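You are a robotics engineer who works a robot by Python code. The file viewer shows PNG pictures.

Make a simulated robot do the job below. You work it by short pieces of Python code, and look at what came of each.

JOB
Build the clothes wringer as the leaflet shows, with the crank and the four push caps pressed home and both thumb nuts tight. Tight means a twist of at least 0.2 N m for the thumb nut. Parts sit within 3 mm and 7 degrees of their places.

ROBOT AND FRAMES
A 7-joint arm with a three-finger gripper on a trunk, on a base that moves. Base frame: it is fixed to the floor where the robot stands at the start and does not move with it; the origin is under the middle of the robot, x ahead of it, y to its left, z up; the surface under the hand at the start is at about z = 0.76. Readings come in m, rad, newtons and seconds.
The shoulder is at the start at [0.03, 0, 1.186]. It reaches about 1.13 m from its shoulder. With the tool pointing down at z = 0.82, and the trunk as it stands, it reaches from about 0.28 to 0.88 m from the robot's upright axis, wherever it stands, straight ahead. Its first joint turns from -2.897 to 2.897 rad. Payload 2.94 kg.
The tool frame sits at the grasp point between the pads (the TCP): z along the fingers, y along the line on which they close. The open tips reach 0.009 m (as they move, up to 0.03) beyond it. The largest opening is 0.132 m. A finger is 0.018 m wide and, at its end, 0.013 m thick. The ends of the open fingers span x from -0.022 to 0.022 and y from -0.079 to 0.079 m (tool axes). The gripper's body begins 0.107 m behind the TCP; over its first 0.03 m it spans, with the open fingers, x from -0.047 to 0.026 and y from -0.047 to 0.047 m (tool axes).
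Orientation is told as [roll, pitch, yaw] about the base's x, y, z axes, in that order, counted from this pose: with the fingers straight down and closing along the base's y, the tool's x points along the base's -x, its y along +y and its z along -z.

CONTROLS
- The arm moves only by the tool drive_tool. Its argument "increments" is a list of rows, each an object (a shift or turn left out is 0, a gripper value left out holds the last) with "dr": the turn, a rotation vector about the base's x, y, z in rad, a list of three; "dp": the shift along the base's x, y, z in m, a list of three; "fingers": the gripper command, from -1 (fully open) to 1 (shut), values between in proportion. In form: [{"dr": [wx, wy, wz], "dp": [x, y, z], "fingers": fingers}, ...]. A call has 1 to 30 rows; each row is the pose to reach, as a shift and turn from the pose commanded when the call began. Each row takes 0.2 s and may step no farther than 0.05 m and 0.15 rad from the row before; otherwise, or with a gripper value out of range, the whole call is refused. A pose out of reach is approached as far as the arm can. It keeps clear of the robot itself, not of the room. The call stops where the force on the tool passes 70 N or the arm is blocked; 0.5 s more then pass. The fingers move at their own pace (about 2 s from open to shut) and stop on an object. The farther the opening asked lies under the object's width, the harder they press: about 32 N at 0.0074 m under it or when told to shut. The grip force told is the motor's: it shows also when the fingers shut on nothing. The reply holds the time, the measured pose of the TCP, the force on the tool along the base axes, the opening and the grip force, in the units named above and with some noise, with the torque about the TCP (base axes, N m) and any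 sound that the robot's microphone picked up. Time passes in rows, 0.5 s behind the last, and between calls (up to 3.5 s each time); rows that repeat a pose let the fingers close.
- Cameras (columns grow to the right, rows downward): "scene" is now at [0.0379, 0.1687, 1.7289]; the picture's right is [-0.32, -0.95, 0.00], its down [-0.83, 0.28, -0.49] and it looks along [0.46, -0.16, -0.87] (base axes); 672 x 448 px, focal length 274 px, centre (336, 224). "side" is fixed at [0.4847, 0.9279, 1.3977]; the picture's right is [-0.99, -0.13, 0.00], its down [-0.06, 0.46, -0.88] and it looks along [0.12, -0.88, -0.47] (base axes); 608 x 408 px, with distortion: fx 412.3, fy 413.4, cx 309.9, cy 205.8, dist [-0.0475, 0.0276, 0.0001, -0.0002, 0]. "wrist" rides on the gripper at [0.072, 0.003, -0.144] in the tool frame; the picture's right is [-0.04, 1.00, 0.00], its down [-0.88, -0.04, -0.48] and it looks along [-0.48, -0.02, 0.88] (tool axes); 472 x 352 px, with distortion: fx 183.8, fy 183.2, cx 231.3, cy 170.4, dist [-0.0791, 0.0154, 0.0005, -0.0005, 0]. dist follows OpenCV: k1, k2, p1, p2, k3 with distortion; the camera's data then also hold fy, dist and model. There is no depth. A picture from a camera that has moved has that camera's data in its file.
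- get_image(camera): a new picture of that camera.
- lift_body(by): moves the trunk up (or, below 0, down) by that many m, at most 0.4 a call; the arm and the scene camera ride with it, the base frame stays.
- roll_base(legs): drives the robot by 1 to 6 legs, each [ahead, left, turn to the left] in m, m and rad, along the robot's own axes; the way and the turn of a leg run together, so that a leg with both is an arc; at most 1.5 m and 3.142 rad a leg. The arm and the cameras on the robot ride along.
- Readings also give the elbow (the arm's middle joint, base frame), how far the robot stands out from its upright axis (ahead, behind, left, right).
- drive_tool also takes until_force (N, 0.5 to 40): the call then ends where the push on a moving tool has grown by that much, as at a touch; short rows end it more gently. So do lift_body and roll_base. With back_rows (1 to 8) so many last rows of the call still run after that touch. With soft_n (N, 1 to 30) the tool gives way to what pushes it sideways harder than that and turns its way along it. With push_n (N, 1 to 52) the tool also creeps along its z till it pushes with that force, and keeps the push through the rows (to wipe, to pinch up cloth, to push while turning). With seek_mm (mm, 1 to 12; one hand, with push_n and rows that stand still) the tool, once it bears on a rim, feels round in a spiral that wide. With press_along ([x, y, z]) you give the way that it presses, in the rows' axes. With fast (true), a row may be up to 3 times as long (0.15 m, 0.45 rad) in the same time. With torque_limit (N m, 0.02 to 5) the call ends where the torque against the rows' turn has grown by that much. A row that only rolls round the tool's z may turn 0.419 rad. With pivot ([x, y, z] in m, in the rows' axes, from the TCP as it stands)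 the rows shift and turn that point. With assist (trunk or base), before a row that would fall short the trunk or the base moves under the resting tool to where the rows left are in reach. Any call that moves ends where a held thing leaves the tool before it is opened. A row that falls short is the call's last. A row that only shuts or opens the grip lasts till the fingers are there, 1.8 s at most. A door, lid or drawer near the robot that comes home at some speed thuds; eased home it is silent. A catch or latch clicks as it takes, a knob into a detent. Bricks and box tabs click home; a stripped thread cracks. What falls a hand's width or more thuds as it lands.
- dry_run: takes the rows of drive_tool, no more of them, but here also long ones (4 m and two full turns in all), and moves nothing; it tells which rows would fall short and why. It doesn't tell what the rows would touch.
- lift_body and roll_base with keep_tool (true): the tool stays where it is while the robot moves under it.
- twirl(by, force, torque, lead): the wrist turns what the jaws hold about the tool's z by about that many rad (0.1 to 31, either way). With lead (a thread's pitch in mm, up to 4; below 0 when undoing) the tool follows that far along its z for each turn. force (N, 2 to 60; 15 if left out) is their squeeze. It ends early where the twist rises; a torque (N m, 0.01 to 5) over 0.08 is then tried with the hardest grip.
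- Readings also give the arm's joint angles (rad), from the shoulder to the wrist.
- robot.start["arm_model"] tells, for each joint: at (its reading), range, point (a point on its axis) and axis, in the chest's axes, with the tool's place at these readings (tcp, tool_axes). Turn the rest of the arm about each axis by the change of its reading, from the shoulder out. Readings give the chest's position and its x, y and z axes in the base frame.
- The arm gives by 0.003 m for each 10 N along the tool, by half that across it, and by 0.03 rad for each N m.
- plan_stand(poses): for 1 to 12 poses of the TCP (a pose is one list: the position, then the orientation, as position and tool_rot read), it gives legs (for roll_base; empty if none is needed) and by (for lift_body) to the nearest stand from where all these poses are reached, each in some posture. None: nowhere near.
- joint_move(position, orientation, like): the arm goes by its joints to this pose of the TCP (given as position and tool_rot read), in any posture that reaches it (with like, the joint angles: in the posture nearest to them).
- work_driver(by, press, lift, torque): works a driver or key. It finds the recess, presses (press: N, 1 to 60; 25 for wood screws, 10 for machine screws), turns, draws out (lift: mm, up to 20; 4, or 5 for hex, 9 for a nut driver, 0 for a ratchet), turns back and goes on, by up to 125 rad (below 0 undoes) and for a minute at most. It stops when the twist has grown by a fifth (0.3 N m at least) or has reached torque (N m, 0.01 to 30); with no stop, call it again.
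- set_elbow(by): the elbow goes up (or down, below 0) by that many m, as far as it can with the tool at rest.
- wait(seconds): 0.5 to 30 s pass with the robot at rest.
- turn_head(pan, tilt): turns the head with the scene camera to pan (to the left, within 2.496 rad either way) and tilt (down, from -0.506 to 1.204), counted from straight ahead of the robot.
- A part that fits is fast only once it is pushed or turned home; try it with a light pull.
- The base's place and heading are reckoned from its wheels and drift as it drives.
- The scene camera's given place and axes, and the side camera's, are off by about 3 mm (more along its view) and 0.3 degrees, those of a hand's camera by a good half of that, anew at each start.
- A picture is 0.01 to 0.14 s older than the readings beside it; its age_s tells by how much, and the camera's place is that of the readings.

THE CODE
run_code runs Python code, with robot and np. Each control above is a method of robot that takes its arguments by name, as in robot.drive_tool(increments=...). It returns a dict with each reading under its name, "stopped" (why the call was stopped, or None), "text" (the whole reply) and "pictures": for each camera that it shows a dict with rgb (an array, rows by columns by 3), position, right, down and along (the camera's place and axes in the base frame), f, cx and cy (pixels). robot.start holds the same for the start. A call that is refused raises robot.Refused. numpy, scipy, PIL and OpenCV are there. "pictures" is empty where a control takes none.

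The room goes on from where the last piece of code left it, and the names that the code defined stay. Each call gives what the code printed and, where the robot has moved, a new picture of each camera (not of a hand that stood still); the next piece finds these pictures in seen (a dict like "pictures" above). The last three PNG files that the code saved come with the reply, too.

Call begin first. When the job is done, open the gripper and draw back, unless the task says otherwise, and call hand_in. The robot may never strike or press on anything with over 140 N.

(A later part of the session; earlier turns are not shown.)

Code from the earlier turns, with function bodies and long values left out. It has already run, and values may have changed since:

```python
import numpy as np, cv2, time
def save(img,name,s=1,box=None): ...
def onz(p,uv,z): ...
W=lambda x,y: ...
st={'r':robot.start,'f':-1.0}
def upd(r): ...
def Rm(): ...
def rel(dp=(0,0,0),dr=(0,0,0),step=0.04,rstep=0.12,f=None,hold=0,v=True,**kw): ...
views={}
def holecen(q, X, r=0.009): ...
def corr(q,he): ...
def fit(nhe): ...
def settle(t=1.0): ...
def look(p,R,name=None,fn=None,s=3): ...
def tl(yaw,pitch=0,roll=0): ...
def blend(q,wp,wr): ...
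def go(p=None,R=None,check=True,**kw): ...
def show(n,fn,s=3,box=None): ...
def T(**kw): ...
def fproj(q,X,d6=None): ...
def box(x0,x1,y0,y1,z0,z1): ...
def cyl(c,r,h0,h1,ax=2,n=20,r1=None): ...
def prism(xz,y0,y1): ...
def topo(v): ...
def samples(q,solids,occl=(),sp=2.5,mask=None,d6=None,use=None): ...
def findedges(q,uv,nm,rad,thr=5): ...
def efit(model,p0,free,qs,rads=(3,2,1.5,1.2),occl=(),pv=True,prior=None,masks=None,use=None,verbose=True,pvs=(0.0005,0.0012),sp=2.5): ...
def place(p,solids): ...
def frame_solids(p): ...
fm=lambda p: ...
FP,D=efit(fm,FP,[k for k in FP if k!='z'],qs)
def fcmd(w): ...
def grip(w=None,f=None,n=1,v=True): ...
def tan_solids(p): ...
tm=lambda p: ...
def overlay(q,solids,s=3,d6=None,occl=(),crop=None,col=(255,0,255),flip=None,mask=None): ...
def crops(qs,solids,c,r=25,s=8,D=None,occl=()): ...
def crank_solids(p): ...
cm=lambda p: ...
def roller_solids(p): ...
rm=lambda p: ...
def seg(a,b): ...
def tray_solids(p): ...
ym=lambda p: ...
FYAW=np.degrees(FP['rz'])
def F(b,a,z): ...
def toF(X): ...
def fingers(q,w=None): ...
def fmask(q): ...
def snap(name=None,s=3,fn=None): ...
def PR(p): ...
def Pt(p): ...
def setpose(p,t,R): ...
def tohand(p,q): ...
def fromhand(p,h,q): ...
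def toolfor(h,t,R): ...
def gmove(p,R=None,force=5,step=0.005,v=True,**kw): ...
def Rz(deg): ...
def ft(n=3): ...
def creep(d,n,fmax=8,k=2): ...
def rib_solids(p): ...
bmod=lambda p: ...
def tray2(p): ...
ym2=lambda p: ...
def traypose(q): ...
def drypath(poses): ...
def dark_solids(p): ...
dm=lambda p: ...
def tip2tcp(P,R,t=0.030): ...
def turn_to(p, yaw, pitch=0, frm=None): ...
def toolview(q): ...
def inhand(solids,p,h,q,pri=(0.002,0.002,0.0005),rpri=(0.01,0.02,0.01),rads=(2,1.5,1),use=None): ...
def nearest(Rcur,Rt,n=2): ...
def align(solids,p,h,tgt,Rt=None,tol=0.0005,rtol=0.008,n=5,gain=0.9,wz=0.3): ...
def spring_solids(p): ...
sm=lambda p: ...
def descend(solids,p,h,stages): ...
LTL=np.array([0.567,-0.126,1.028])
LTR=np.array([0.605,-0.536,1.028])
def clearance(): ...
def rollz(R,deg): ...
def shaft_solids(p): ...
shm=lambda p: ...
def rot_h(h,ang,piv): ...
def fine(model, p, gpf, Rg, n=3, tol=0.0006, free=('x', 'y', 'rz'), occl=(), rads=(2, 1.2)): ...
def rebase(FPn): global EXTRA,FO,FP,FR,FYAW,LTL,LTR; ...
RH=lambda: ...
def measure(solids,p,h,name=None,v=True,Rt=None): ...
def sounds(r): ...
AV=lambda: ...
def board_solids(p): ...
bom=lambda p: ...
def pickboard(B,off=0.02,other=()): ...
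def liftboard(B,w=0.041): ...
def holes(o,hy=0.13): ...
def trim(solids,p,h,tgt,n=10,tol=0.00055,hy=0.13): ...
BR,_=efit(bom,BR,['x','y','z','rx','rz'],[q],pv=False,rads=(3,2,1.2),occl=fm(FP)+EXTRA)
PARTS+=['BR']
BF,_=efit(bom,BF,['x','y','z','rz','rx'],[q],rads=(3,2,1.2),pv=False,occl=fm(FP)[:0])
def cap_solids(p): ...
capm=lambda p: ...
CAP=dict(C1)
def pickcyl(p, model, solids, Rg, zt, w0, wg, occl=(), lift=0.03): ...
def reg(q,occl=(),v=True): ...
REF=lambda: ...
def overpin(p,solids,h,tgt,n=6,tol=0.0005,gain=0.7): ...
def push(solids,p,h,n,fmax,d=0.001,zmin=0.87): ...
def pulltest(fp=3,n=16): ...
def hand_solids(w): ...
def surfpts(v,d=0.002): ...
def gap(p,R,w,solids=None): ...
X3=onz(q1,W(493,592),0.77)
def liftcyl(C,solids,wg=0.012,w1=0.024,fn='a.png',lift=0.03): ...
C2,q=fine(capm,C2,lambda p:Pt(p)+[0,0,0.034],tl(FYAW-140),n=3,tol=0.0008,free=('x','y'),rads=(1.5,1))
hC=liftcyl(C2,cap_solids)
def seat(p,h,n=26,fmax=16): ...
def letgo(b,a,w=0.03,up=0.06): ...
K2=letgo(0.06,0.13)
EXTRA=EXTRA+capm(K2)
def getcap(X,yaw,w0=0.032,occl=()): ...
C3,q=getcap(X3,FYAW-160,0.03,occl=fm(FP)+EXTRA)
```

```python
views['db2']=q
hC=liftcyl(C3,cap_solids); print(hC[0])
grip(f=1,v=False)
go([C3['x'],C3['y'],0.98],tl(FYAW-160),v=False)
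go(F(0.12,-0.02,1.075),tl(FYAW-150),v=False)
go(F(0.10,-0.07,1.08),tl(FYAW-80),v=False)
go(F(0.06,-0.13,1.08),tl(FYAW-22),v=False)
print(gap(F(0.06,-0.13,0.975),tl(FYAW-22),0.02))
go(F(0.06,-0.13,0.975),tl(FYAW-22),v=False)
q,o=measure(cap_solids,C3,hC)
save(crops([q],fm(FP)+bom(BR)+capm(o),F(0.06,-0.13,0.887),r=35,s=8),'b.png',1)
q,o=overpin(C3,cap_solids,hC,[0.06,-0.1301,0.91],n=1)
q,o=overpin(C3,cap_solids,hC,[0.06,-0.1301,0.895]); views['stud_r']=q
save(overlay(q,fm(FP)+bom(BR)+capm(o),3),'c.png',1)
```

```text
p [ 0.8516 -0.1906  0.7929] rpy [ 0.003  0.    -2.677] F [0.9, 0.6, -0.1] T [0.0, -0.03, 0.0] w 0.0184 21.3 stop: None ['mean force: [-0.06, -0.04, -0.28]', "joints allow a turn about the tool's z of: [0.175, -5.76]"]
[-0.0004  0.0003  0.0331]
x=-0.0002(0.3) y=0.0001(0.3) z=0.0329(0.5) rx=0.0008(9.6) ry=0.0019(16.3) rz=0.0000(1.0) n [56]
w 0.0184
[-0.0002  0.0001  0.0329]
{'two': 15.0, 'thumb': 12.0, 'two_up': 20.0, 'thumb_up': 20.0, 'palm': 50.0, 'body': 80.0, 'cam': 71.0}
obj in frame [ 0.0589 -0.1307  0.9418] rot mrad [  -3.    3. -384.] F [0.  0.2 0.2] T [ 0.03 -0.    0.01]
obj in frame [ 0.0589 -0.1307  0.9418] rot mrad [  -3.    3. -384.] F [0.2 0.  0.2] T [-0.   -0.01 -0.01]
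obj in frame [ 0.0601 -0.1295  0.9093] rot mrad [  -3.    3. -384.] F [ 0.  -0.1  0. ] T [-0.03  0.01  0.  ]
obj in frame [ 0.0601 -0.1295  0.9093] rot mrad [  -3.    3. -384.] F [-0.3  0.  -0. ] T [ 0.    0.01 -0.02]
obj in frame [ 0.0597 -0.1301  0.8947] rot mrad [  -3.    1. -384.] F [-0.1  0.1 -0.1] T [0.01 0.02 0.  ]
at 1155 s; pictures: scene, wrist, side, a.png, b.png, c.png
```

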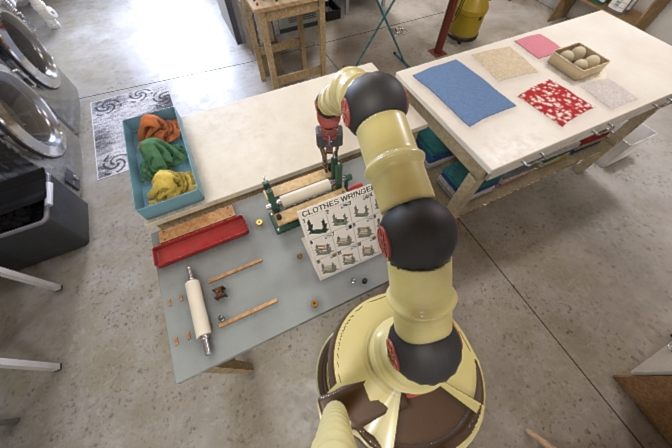

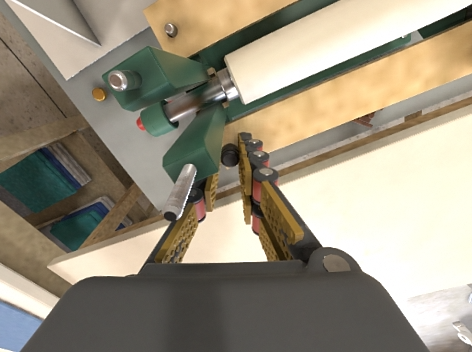

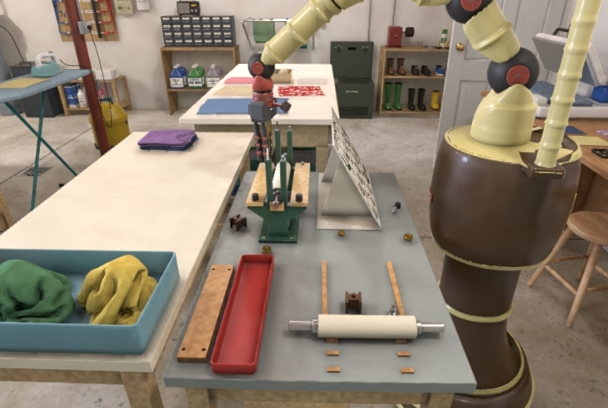

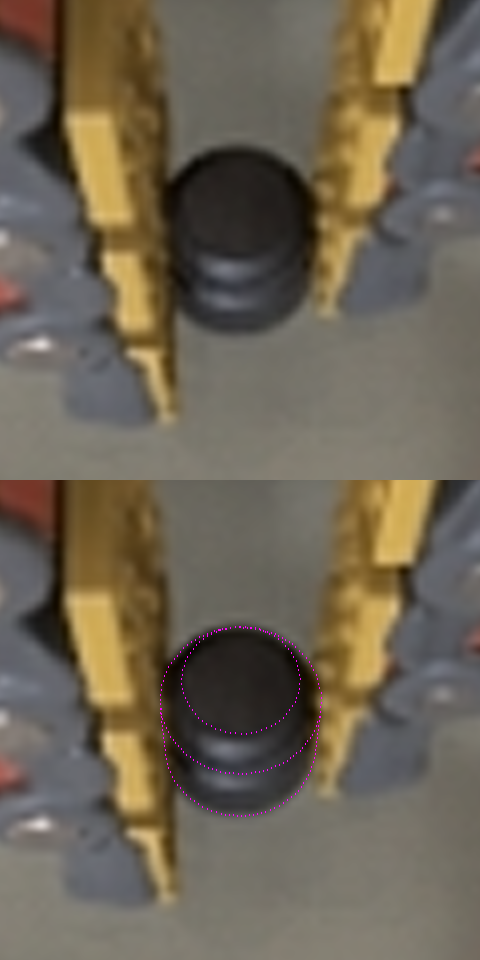

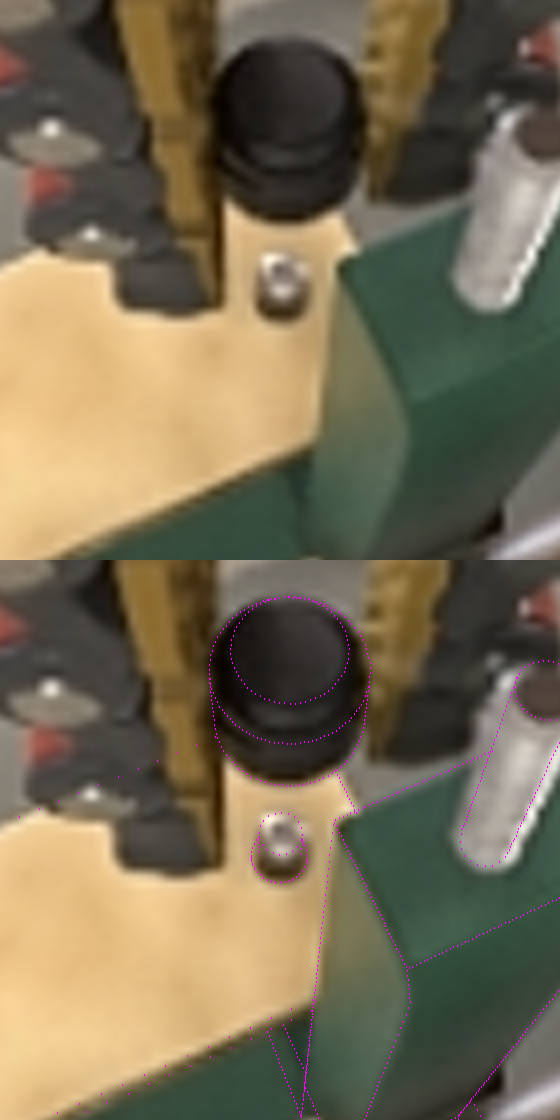

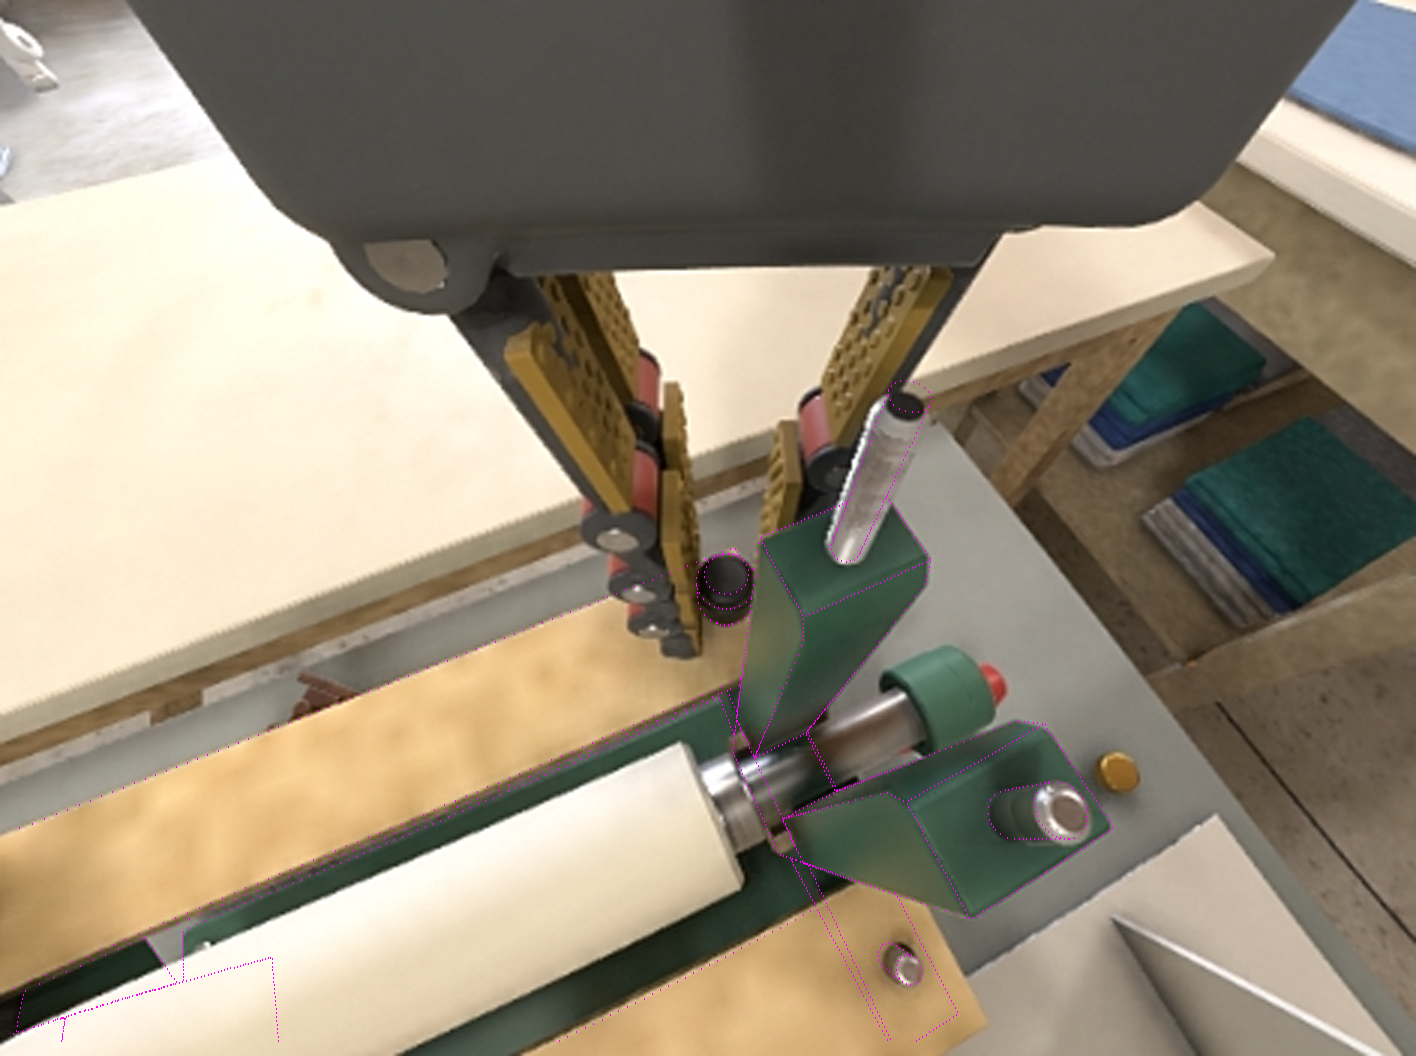

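```python
ok=seat(C3,hC); print(ok); views['stud_r2']=st['q']
if ok:
    K3=letgo(0.06,-0.13)
    if K3: EXTRA=EXTRA+capm(K3); PARTS.append('K3')
```

```text
obj in frame [ 0.0606 -0.1308  0.8934] rot mrad [  -2.    4. -384.] F [ 0.1  0.3 -0.3] T [-0.01  0.02 -0.01]
obj in frame [ 0.0604 -0.1309  0.8932] rot mrad [  -3.    1. -384.] F [0.1 0.  0. ] T [0.   0.03 0.02]
obj in frame [ 0.0604 -0.1305  0.8917] rot mrad [  -4.    2. -384.] F [ 0.   0.4 -0.2] T [ 0.01 -0.01  0.01]
obj in frame [ 0.0603 -0.1307  0.8909] rot mrad [  -4.    1. -384.] F [-0.4  0.4 -0.2] T [-0.02 -0.01 -0.03]
obj in frame [ 0.06   -0.1307  0.8905] rot mrad [  -3.    2. -384.] F [-0.2  0.5  1.3] T [0.01 0.01 0.01]
obj in frame [ 0.06   -0.1301  0.8894] rot mrad [  -4.    2. -384.] F [-0.7 -0.4 -0.5] T [-0.   -0.02  0.02]
obj in frame [ 0.06   -0.1303  0.8885] rot mrad [  -3.    1. -384.] F [-0.4 -0.5 -0. ] T [-0.02 -0.02 -0.01]
obj in frame [ 0.0599 -0.1306  0.8871] rot mrad [  -1.    4. -385.] F [ 0.  -0.  -0.1] T [-0.01 -0.04  0.  ]
obj in frame [ 0.0597 -0.1307  0.8869] rot mrad [  -3.    1. -384.] F [0.2 0.  0.1] T [-0.01  0.   -0.02]
obj in frame [ 0.0599 -0.1301  0.8853] rot mrad [  -4.    2. -384.] F [-0.3 -0.1  0.1] T [-0.01  0.04  0.02]
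obj in frame [ 0.0598 -0.1303  0.8845] rot mrad [  -3.    1. -384.] F [-0.2  0.   0.1] T [ 0.04 -0.02 -0.01]
obj in frame [ 0.0596 -0.1305  0.8834] rot mrad [  -3.    1. -384.] F [-0.4  0.1 -0.1] T [0.02 0.03 0.02]
obj in frame [ 0.0601 -0.1308  0.8821] rot mrad [  -2.    6. -384.] F [-1.4  1.2  0.3] T [0.02 0.04 0.01]
obj in frame [ 0.0602 -0.1305  0.882 ] rot mrad [  -3.    5. -384.] F [-1.4 -0.5  1.2] T [-0.05  0.04 -0.03]
obj in frame [ 0.0601 -0.1305  0.882 ] rot mrad [  -2.    4. -384.] F [-1.4 -0.3  4.2] T [0.02 0.03 0.02]
obj in frame [ 0.0601 -0.1305  0.882 ] rot mrad [  -2.    4. -384.] F [-2.2  0.1  5.9] T [0.02 0.02 0.02]
obj in frame [ 0.0602 -0.1305  0.8819] rot mrad [  -3.    5. -385.] F [-3.9 -1.3  7.4] T [-0.01  0.09  0.  ]
obj in frame [ 0.0602 -0.1305  0.8818] rot mrad [  -2.    6. -385.] F [-5.2 -1.2  9.9] T [ 0.06  0.13 -0.03]
SOUND ['heard: snap']
obj in frame [ 0.0602 -0.1305  0.8819] rot mrad [  -3.    6. -385.] F [-5.8 -1.3 11.7] T [ 0.05  0.11 -0.05]
obj in frame [ 0.0602 -0.1306  0.8818] rot mrad [  -1.    3. -385.] F [-4.  -0.3 12.9] T [ 0.04  0.15 -0.01]
obj in frame [ 0.0602 -0.1306  0.8818] rot mrad [  -2.    6. -385.] F [-5.7  0.4 15.7] T [-0.    0.15 -0.04]
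True
z 0.9160 [-4.6 -1.2 11.3] []
z 0.9160 [-4.3 -1.8  8. ] []
z 0.9160 [-3.8 -1.8  6.1] []
z 0.9164 [-3.1 -1.8  3. ] []
z 0.9164 [-1.1 -1.9  0.4] []
z 0.9164 [-0.3 -2.5 -2.6] []
holds True
(array([-0.1525, -0.1834,  0.04  ]), array([ 0.0187, -0.0123, -0.03  ]))
reg dTCP mm [-0.1 -0.1 -0.4] mrad [-1.3 -0.7 -2.1]
x=0.7991(0.4) y=-0.3084(0.2) z=0.8813(1.3) n [101]
[ 0.06   -0.1301  0.8813]
at 1193 s; pictures: scene, wrist, side, a.png
```

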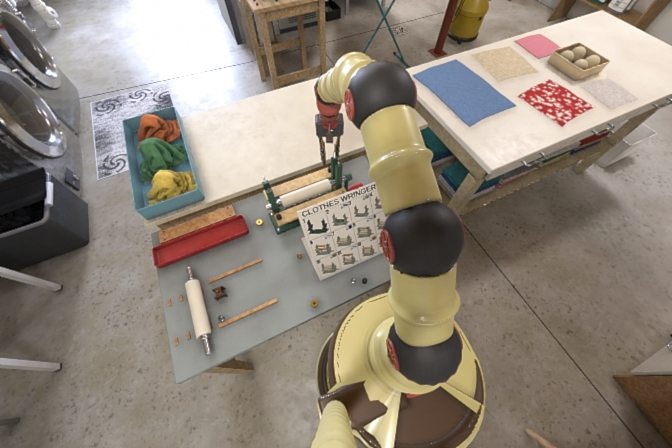

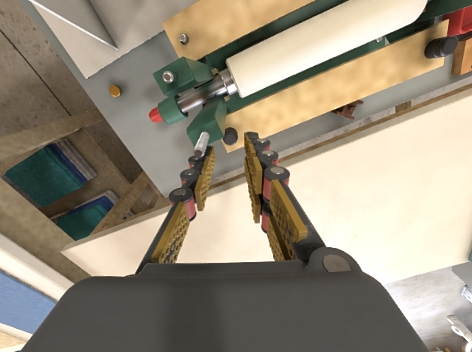

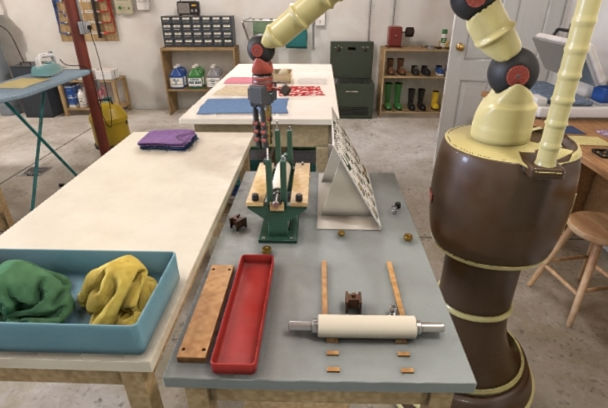

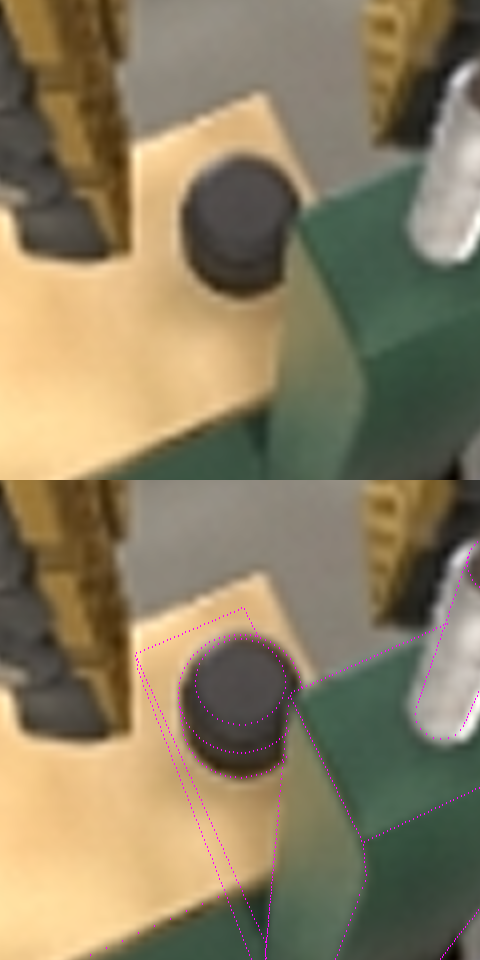

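```python
go(F(0.06,-0.13,1.10),tl(FYAW-22),v=False)
go(F(-0.05,0.0,1.13),tl(FYAW),v=False)
print(robot.plan_stand(poses=[[0.36,-0.28,0.793,0,0,1.5],[0.80,0.27,0.80,0,0,1.6],[0.688,-0.491,0.79,0,0,0],[0.759,-0.313,1.11,0,0,0],[0.341,-0.098,0.79,0,0,1.5],[0.83,-0.1,0.8,0,0,0]]))
r=upd(robot.roll_base(legs=[[-0.045,0,0],[0,0.19,0]],keep_tool=True)); print(r['text'])
```

```text
{'stopped': None, 'text': 'legs: [[0.075, 0.3, 0.0]]\nby: 0.1', 'legs': [[0.075, 0.3, 0.0]], 'by': 0.1, 'pictures': {}}
clock: 1201.8
position: [0.6742, -0.1906, 1.1306]
tool_rot: [-0.003, -0.002, 0.118]
wrist_force: [0.1, -0.3, -0.3]
wrist_torque: [-0.02, 0.0, 0.02]
gripper_width: 0.0306
gripper_force: 0.0
joint angles: [0.192, 0.316, 0.398, 1.354, 0.0, 1.068, -0.307]
elbow: [0.2909, -0.1181, 1.5618]
trunk travel left (down, up): [-0.271, 0.269]
robot x, y, heading: [0.0188, -0.0722, 0.006]
stands out: [0.71, 0.291, 0.274, 0.27]
chest position: [0.0235, -0.0731, 1.2067]
chest axes: [[1.0, 0.0044, -0.0051], [-0.0044, 1.0, 0.0001], [0.0051, -0.0001, 1.0]]
head pan, tilt: [-0.328, 1.061]
at 1202 s; pictures: scene, wrist, side
```

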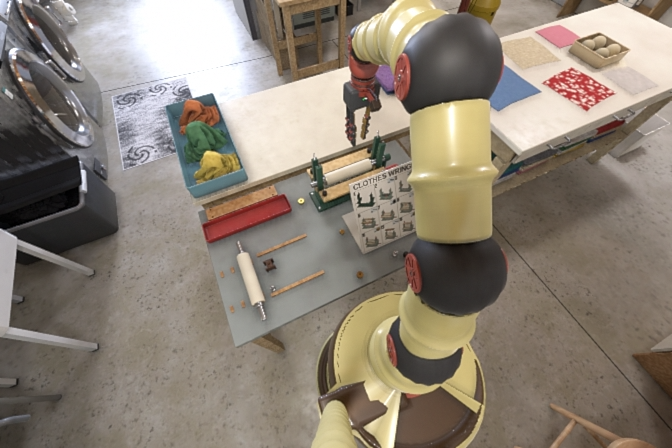

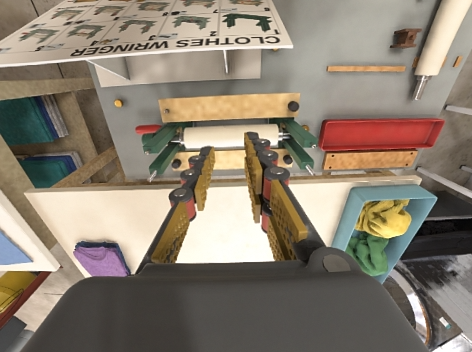

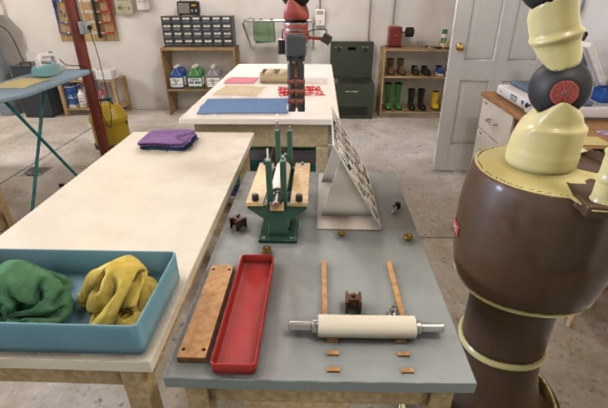

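```python
FPold=dict(FP)
qs=[views[k] for k in('stud_l','stud_l2','stud_r','stud_r2')]
FP['sr']=0.0025
FPs,D=efit(fm,FP,['sb','sr','zst','dr','zd','zt','po','pi','t','a'],qs,rads=(3,2,1.5),occl=EXTRA)
save(np.hstack([overlay(q,fm(FPs),3,D[i])[250:950,700:1200] for i,q in enumerate(qs)]),'a.png',1)
```

```text
sb=0.0202(0.1) sr=0.0032(0.1) zst=0.2730(5.0) dr=0.0030(0.0) zd=0.2525(0.3) zt=0.2415(0.3) po=0.0268(0.1) pi=0.0112(0.0) t=0.0105(0.0) a=0.1302(0.1) n [638, 657, 437, 479]
at 1202 s; pictures: a.png
```

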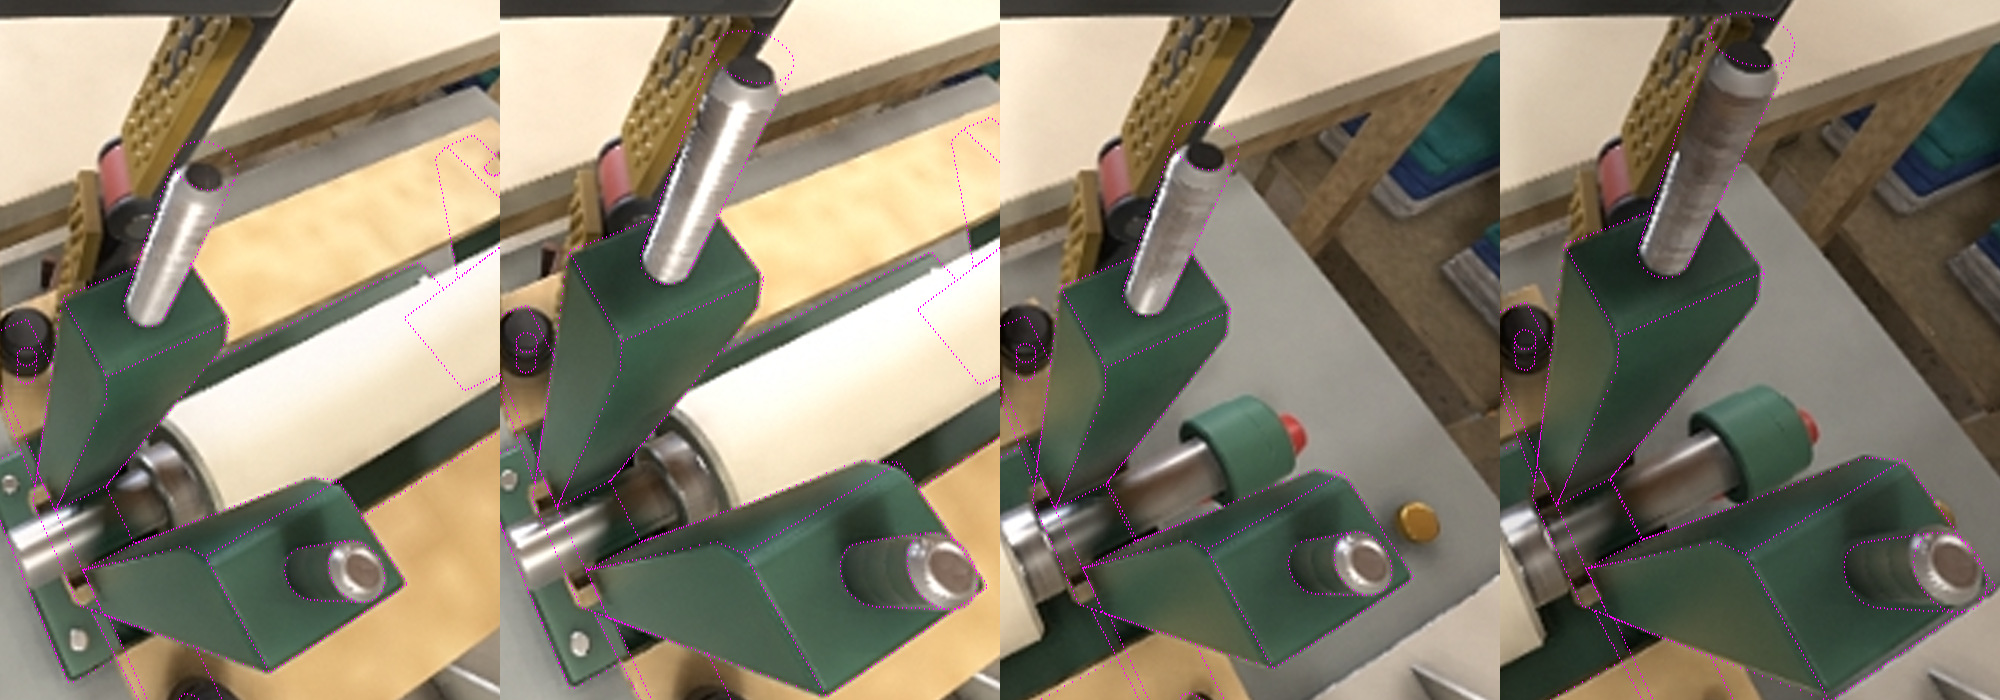

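```python
FP.update(sb=0.0201,sr=0.003,zst=0.2706,dr=0.003,zd=0.2525,zt=0.2414,pi=0.0112,t=0.0105,a=0.1301)
settle(); qa=snap()
qb=look(F(-0.06,-0.13,1.075),tl(FYAW),'r2')
go(F(-0.06,0.13,1.08),tl(FYAW),v=False); settle(); qc=snap()
qs=[qa,qb,qc]
FP2,_=efit(fm,FP,['x','y','rz'],qs,rads=(6,4,3),pv=False,occl=EXTRA,prior=dict(x=.01,y=.01)); print(FP2['x']-FP['x'],FP2['y']-FP['y'],FP2['rz']-FP['rz']); rebase(FP2)
FP2,_=efit(fm,FP,['x','y','rz'],qs,rads=(2,1.2),pv=False,occl=EXTRA,prior=dict(x=.01,y=.01)); print(FP2['x']-FP['x'],FP2['y']-FP['y'],FP2['rz']-FP['rz']); rebase(FP2)
for q in qs: reg(q,EXTRA)
save(overlay(qb,fm(FP)+EXTRA,3),'a.png',1)
```

```text
x=0.7240(0.1) y=-0.1866(0.1) rz=0.1161(0.7) n [385, 440, 418]
-0.0002635862906570363 -0.0004379744173668987 -0.0010850876137612209
x=0.7240(0.1) y=-0.1866(0.1) rz=0.1159(0.7) n [388, 441, 421]
-1.1499028792383292e-05 1.6636055192864596e-06 -0.0002544818976673857
reg dTCP mm [-0.3 -0.1  0.1] mrad [ 0.3 -0.4 -1.3]
reg dTCP mm [-0.4 -0.1 -0.3] mrad [-0.8 -0.5 -1. ]
reg dTCP mm [-0.1  0.7  0.7] mrad [-0.2 -1.9 -0.6]
at 1209 s; pictures: scene, wrist, side, a.png
```

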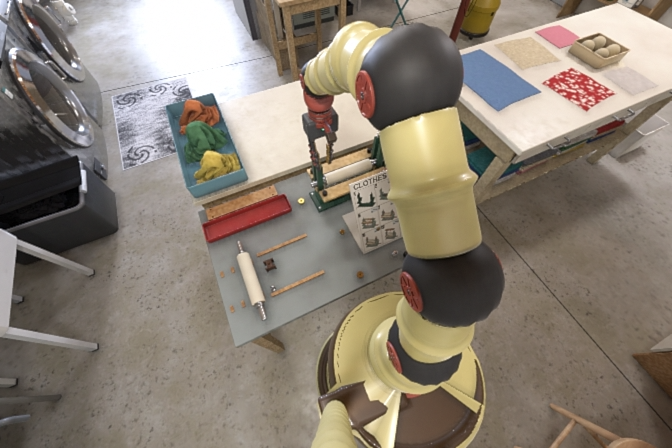

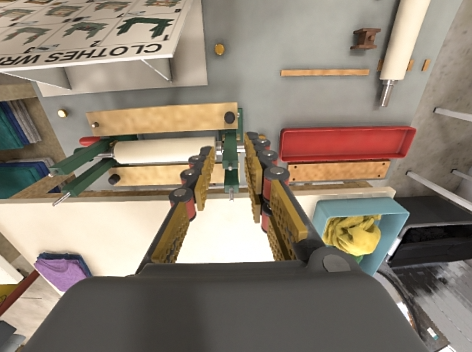

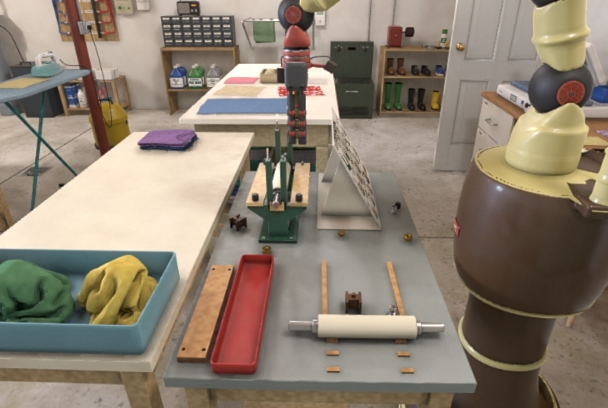

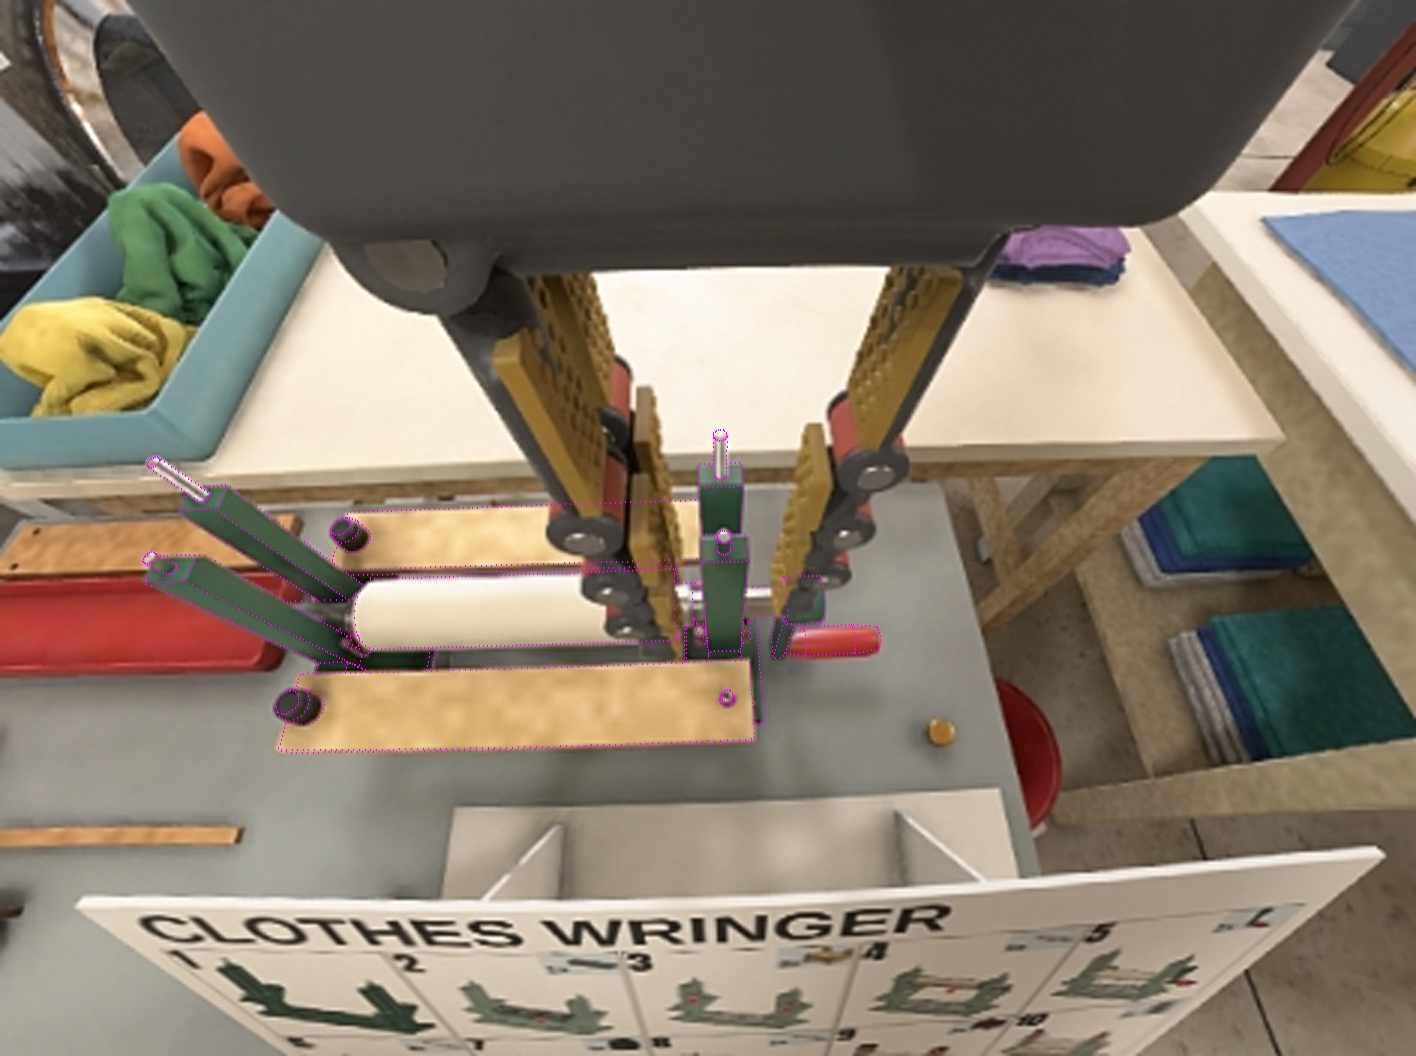

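```python
go([0.50,-0.05,1.11],tl(FYAW),v=False)
go([0.37,-0.24,1.10],tl(FYAW),v=False)
q1=look([0.36,-0.265,0.90],tl(FYAW),'e1','a.png'); clearance()
```

```text
forearm axis to leaflet top 0.258, hand axis 0.217 joints [0.553, -0.005, 0.85, 1.977, -0.01, 0.316, -0.658]
at 1217 s; pictures: scene, wrist, side, a.png
```

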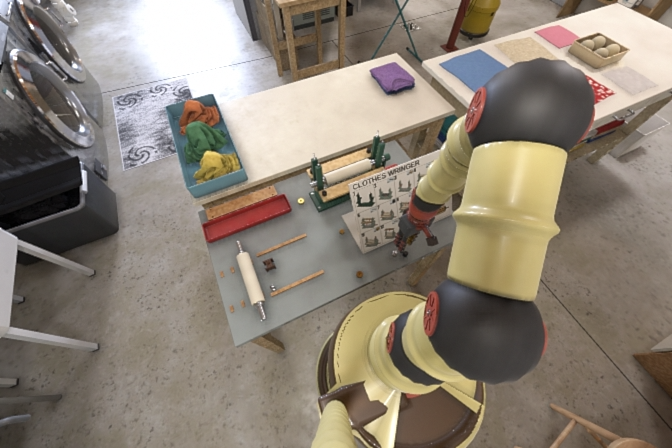

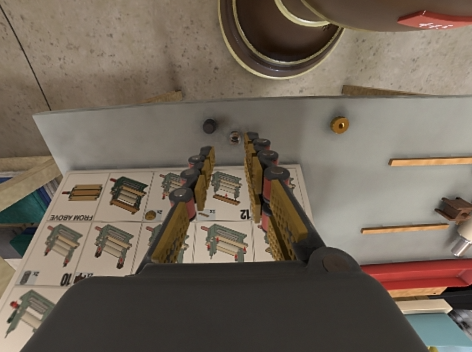

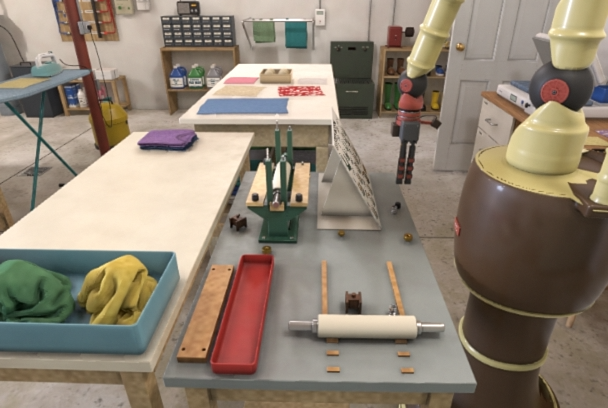

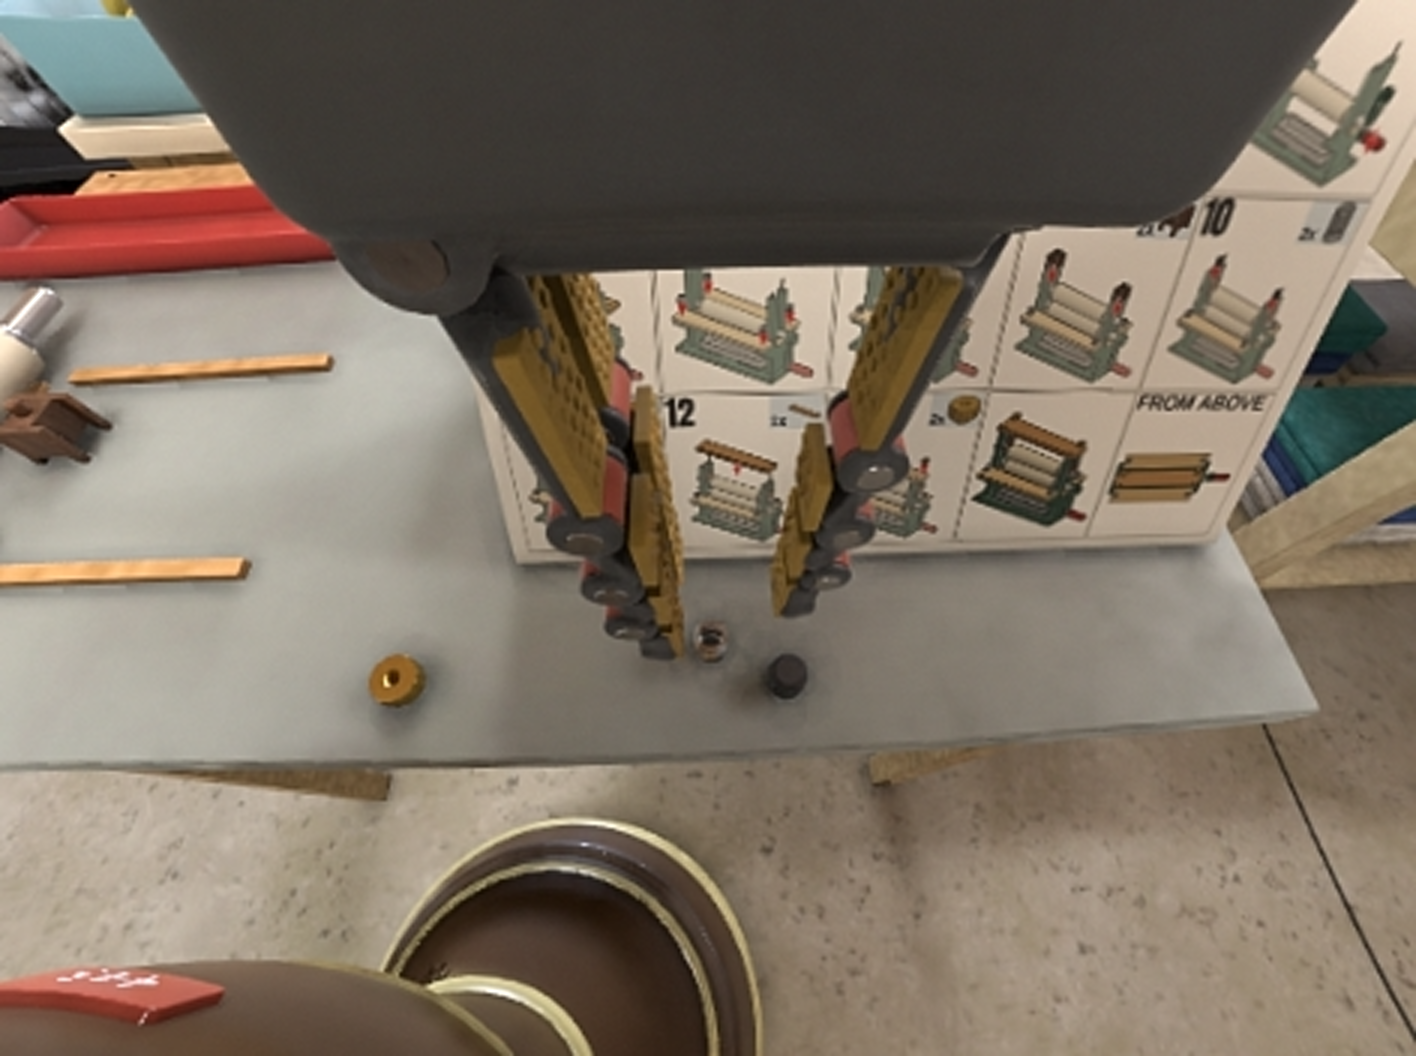

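```python
X4=onz(q1,W(787,677),0.77); XS=onz(q1,W(711,643),0.771); XN=onz(q1,W(397,680),0.77); print(X4,XS,XN,np.linalg.norm(X4-XS),np.degrees(np.arctan2(*(XS-X4)[[1,0]])))
L0=onz(q1,W(519,562),0.762);L1=onz(q1,W(1218,543),0.762); print(L0,L1,LTL,LTR)
LEAF=np.array([L0,L1,LTL,LTR,L0+[0.005,0,0],L1+[0.005,0,0],LTL+[0.005,0,0],LTR+[0.005,0,0]])
sp=[cyl(XS[:2],0.008,0.76,0.784)]
for y in(-60,-40,-20,0,20,40,60,75,90): print(y,gap([X4[0],X4[1],0.7935],tl(y),0.03,sp),min(gap([X4[0],X4[1],0.7935],tl(y),0.03,[LEAF]).values()))
```

```text
[ 0.3603 -0.2959  0.77  ] [ 0.3749 -0.2564  0.771 ] [ 0.3416 -0.0974  0.77  ] 0.042126707546892544 69.76399188583235
[ 0.4171 -0.1414  0.762 ] [ 0.462  -0.5629  0.762 ] [ 0.565  -0.1269  1.028 ] [ 0.6043 -0.5367  1.028 ]
-60 {'two': -4.0, 'thumb': 41.0, 'two_up': 54.0, 'thumb_up': 54.0, 'palm': 116.0, 'body': 146.0, 'cam': 137.0} 27.0
-40 {'two': -4.0, 'thumb': 45.0, 'two_up': 54.0, 'thumb_up': 54.0, 'palm': 116.0, 'body': 146.0, 'cam': 137.0} 27.0
-20 {'two': -2.0, 'thumb': 48.0, 'two_up': 54.0, 'thumb_up': 54.0, 'palm': 116.0, 'body': 146.0, 'cam': 137.0} 32.0
0 {'two': -4.0, 'thumb': 46.0, 'two_up': 54.0, 'thumb_up': 54.0, 'palm': 116.0, 'body': 146.0, 'cam': 137.0} 40.0
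20 {'two': -4.0, 'thumb': 40.0, 'two_up': 54.0, 'thumb_up': 54.0, 'palm': 116.0, 'body': 146.0, 'cam': 137.0} 47.0
40 {'two': 5.0, 'thumb': 35.0, 'two_up': 54.0, 'thumb_up': 54.0, 'palm': 116.0, 'body': 146.0, 'cam': 137.0} 39.0
60 {'two': 11.0, 'thumb': 29.0, 'two_up': 54.0, 'thumb_up': 54.0, 'palm': 116.0, 'body': 146.0, 'cam': 137.0} 33.0
75 {'two': 18.0, 'thumb': 24.0, 'two_up': 54.0, 'thumb_up': 54.0, 'palm': 116.0, 'body': 146.0, 'cam': 137.0} 31.0
90 {'two': 25.0, 'thumb': 20.0, 'two_up': 54.0, 'thumb_up': 54.0, 'palm': 116.0, 'body': 146.0, 'cam': 137.0} 32.0
at 1217 s; pictures: none, as the robot has not moved
```

```python
go([X4[0],X4[1],0.90],tl(80),v=False)
C4,q=getcap(X4,80,0.03,occl=sp); clearance(); views['sp2']=q
```

```text
err mm [  3.2   0.3 -33.3] mrad [ 5. -1.  1.]
err mm [-0.8  1.  -0.6] mrad [ 4. -1.  1.]
err mm [ 0.5 -0.2  0.3] mrad [ 5. -1. -0.]
err mm [  0.5  -0.2 -21.7] mrad [ 5. -1. -0.]
err mm [-1.2 -0.1 -0.2] mrad [ 5. -1. -0.]
err mm [-0.3 -0.3 -0.2] mrad [ 5. -0.  0.]
[0.0003 0.0003 0.0337]
forearm axis to leaflet top 0.220, hand axis 0.218 joints [0.623, 0.251, 0.949, 1.792, -0.021, 0.143, -1.993]
at 1236 s; pictures: scene, wrist, side, b.png
```

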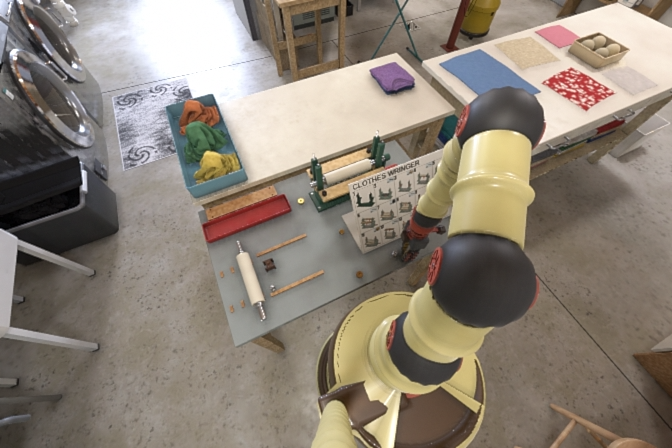

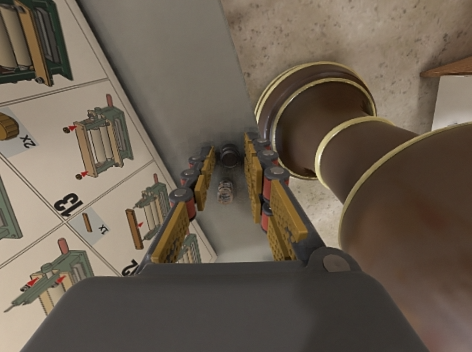

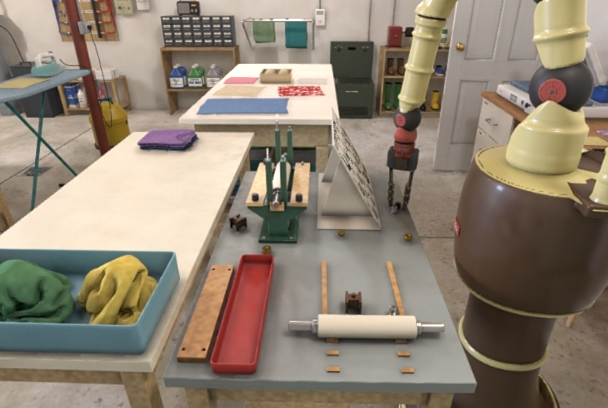

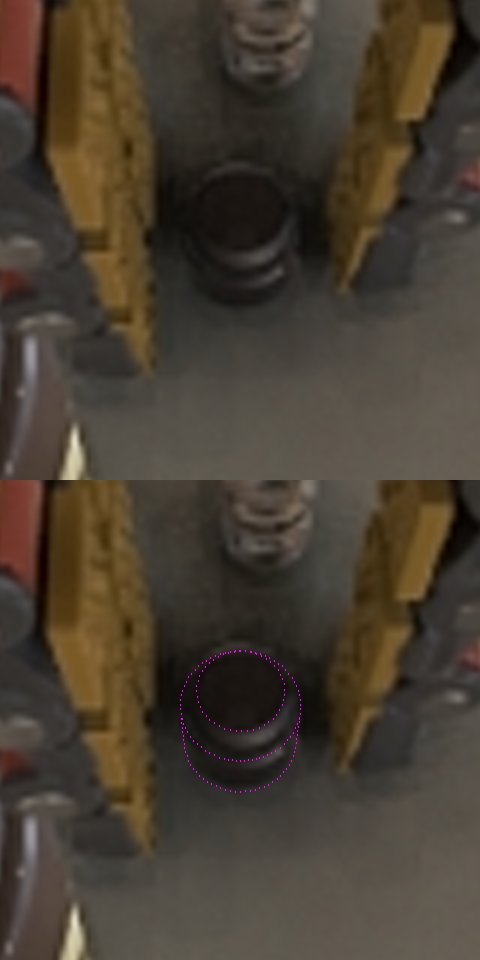

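```python
hC=liftcyl(C4,cap_solids); print(hC[0])
grip(f=1,v=False)
for y in(-20,-10,0,10,20): print(y,gap(F(-0.06,-0.13,0.913),tl(FYAW+y),0.03,fm(FP)+[LEAF]))
go([C4['x'],C4['y'],0.90],tl(80),v=False)
go([0.37,-0.28,1.11],tl(40),v=False)
go([0.50,-0.28,1.13],tl(FYAW),v=False)
go(F(-0.06,-0.13,1.11),tl(FYAW),v=False)
go(F(-0.06,-0.13,0.975),tl(FYAW),v=False); clearance()
settle(); q=snap()
hC=inhand(cap_solids,C4,hC,q,pri=(0.0005,0.0005,0.0005),rpri=(0.01,0.02,0.001),rads=(1.5,1))
q,o=measure(cap_solids,C4,hC)
save(crops([q],fm(FP)+bom(BF)+capm(o),F(-0.06,-0.13,0.887),r=35,s=8),'b.png',1)
```

```text
p [ 0.3621 -0.2965  0.7936] rpy [-0.003  0.003  1.395] F [-0.4, -0.1, -0.2] T [0.02, 0.0, 0.01] w 0.0184 24.1 stop: None ['mean force: [-0.01, 0.25, -0.1]', "joints allow a turn about the tool's z of: [4.887, -1.047]"]
[-0.0002 -0.0004  0.0337]
x=-0.0005(0.3) y=-0.0001(0.3) z=0.0334(0.5) rx=0.0001(9.7) ry=0.0070(16.1) rz=0.0000(1.0) n [55]
w 0.0184
[-0.0005 -0.0001  0.0334]
-20 {'two': 3.0, 'thumb': 10.0, 'two_up': 2.0, 'thumb_up': 26.0, 'palm': 8.0, 'body': 22.0, 'cam': 13.0}
-10 {'two': 6.0, 'thumb': 10.0, 'two_up': 5.0, 'thumb_up': 23.0, 'palm': 8.0, 'body': 22.0, 'cam': 13.0}
0 {'two': 10.0, 'thumb': 10.0, 'two_up': 8.0, 'thumb_up': 20.0, 'palm': 8.0, 'body': 24.0, 'cam': 13.0}
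10 {'two': 11.0, 'thumb': 10.0, 'two_up': 11.0, 'thumb_up': 15.0, 'palm': 8.0, 'body': 22.0, 'cam': 13.0}
20 {'two': 10.0, 'thumb': 10.0, 'two_up': 15.0, 'thumb_up': 11.0, 'palm': 8.0, 'body': 22.0, 'cam': 13.0}
forearm axis to leaflet top 0.236, hand axis 0.110 joints [0.382, 0.567, 0.454, 1.241, -0.005, 0.876, -0.494]
x=-0.0007(0.3) y=0.0001(0.3) z=0.0333(0.5) rx=0.0013(9.6) ry=-0.0021(16.8) rz=-0.0000(1.0) n [56]
obj in frame [-0.0575 -0.132   0.9404] rot mrad [-4. 14.  2.] F [ 0.2  0.1 -0.1] T [ 0.03 -0.02  0.02]
at 1251 s; pictures: scene, wrist, side, a.png, b.png
```

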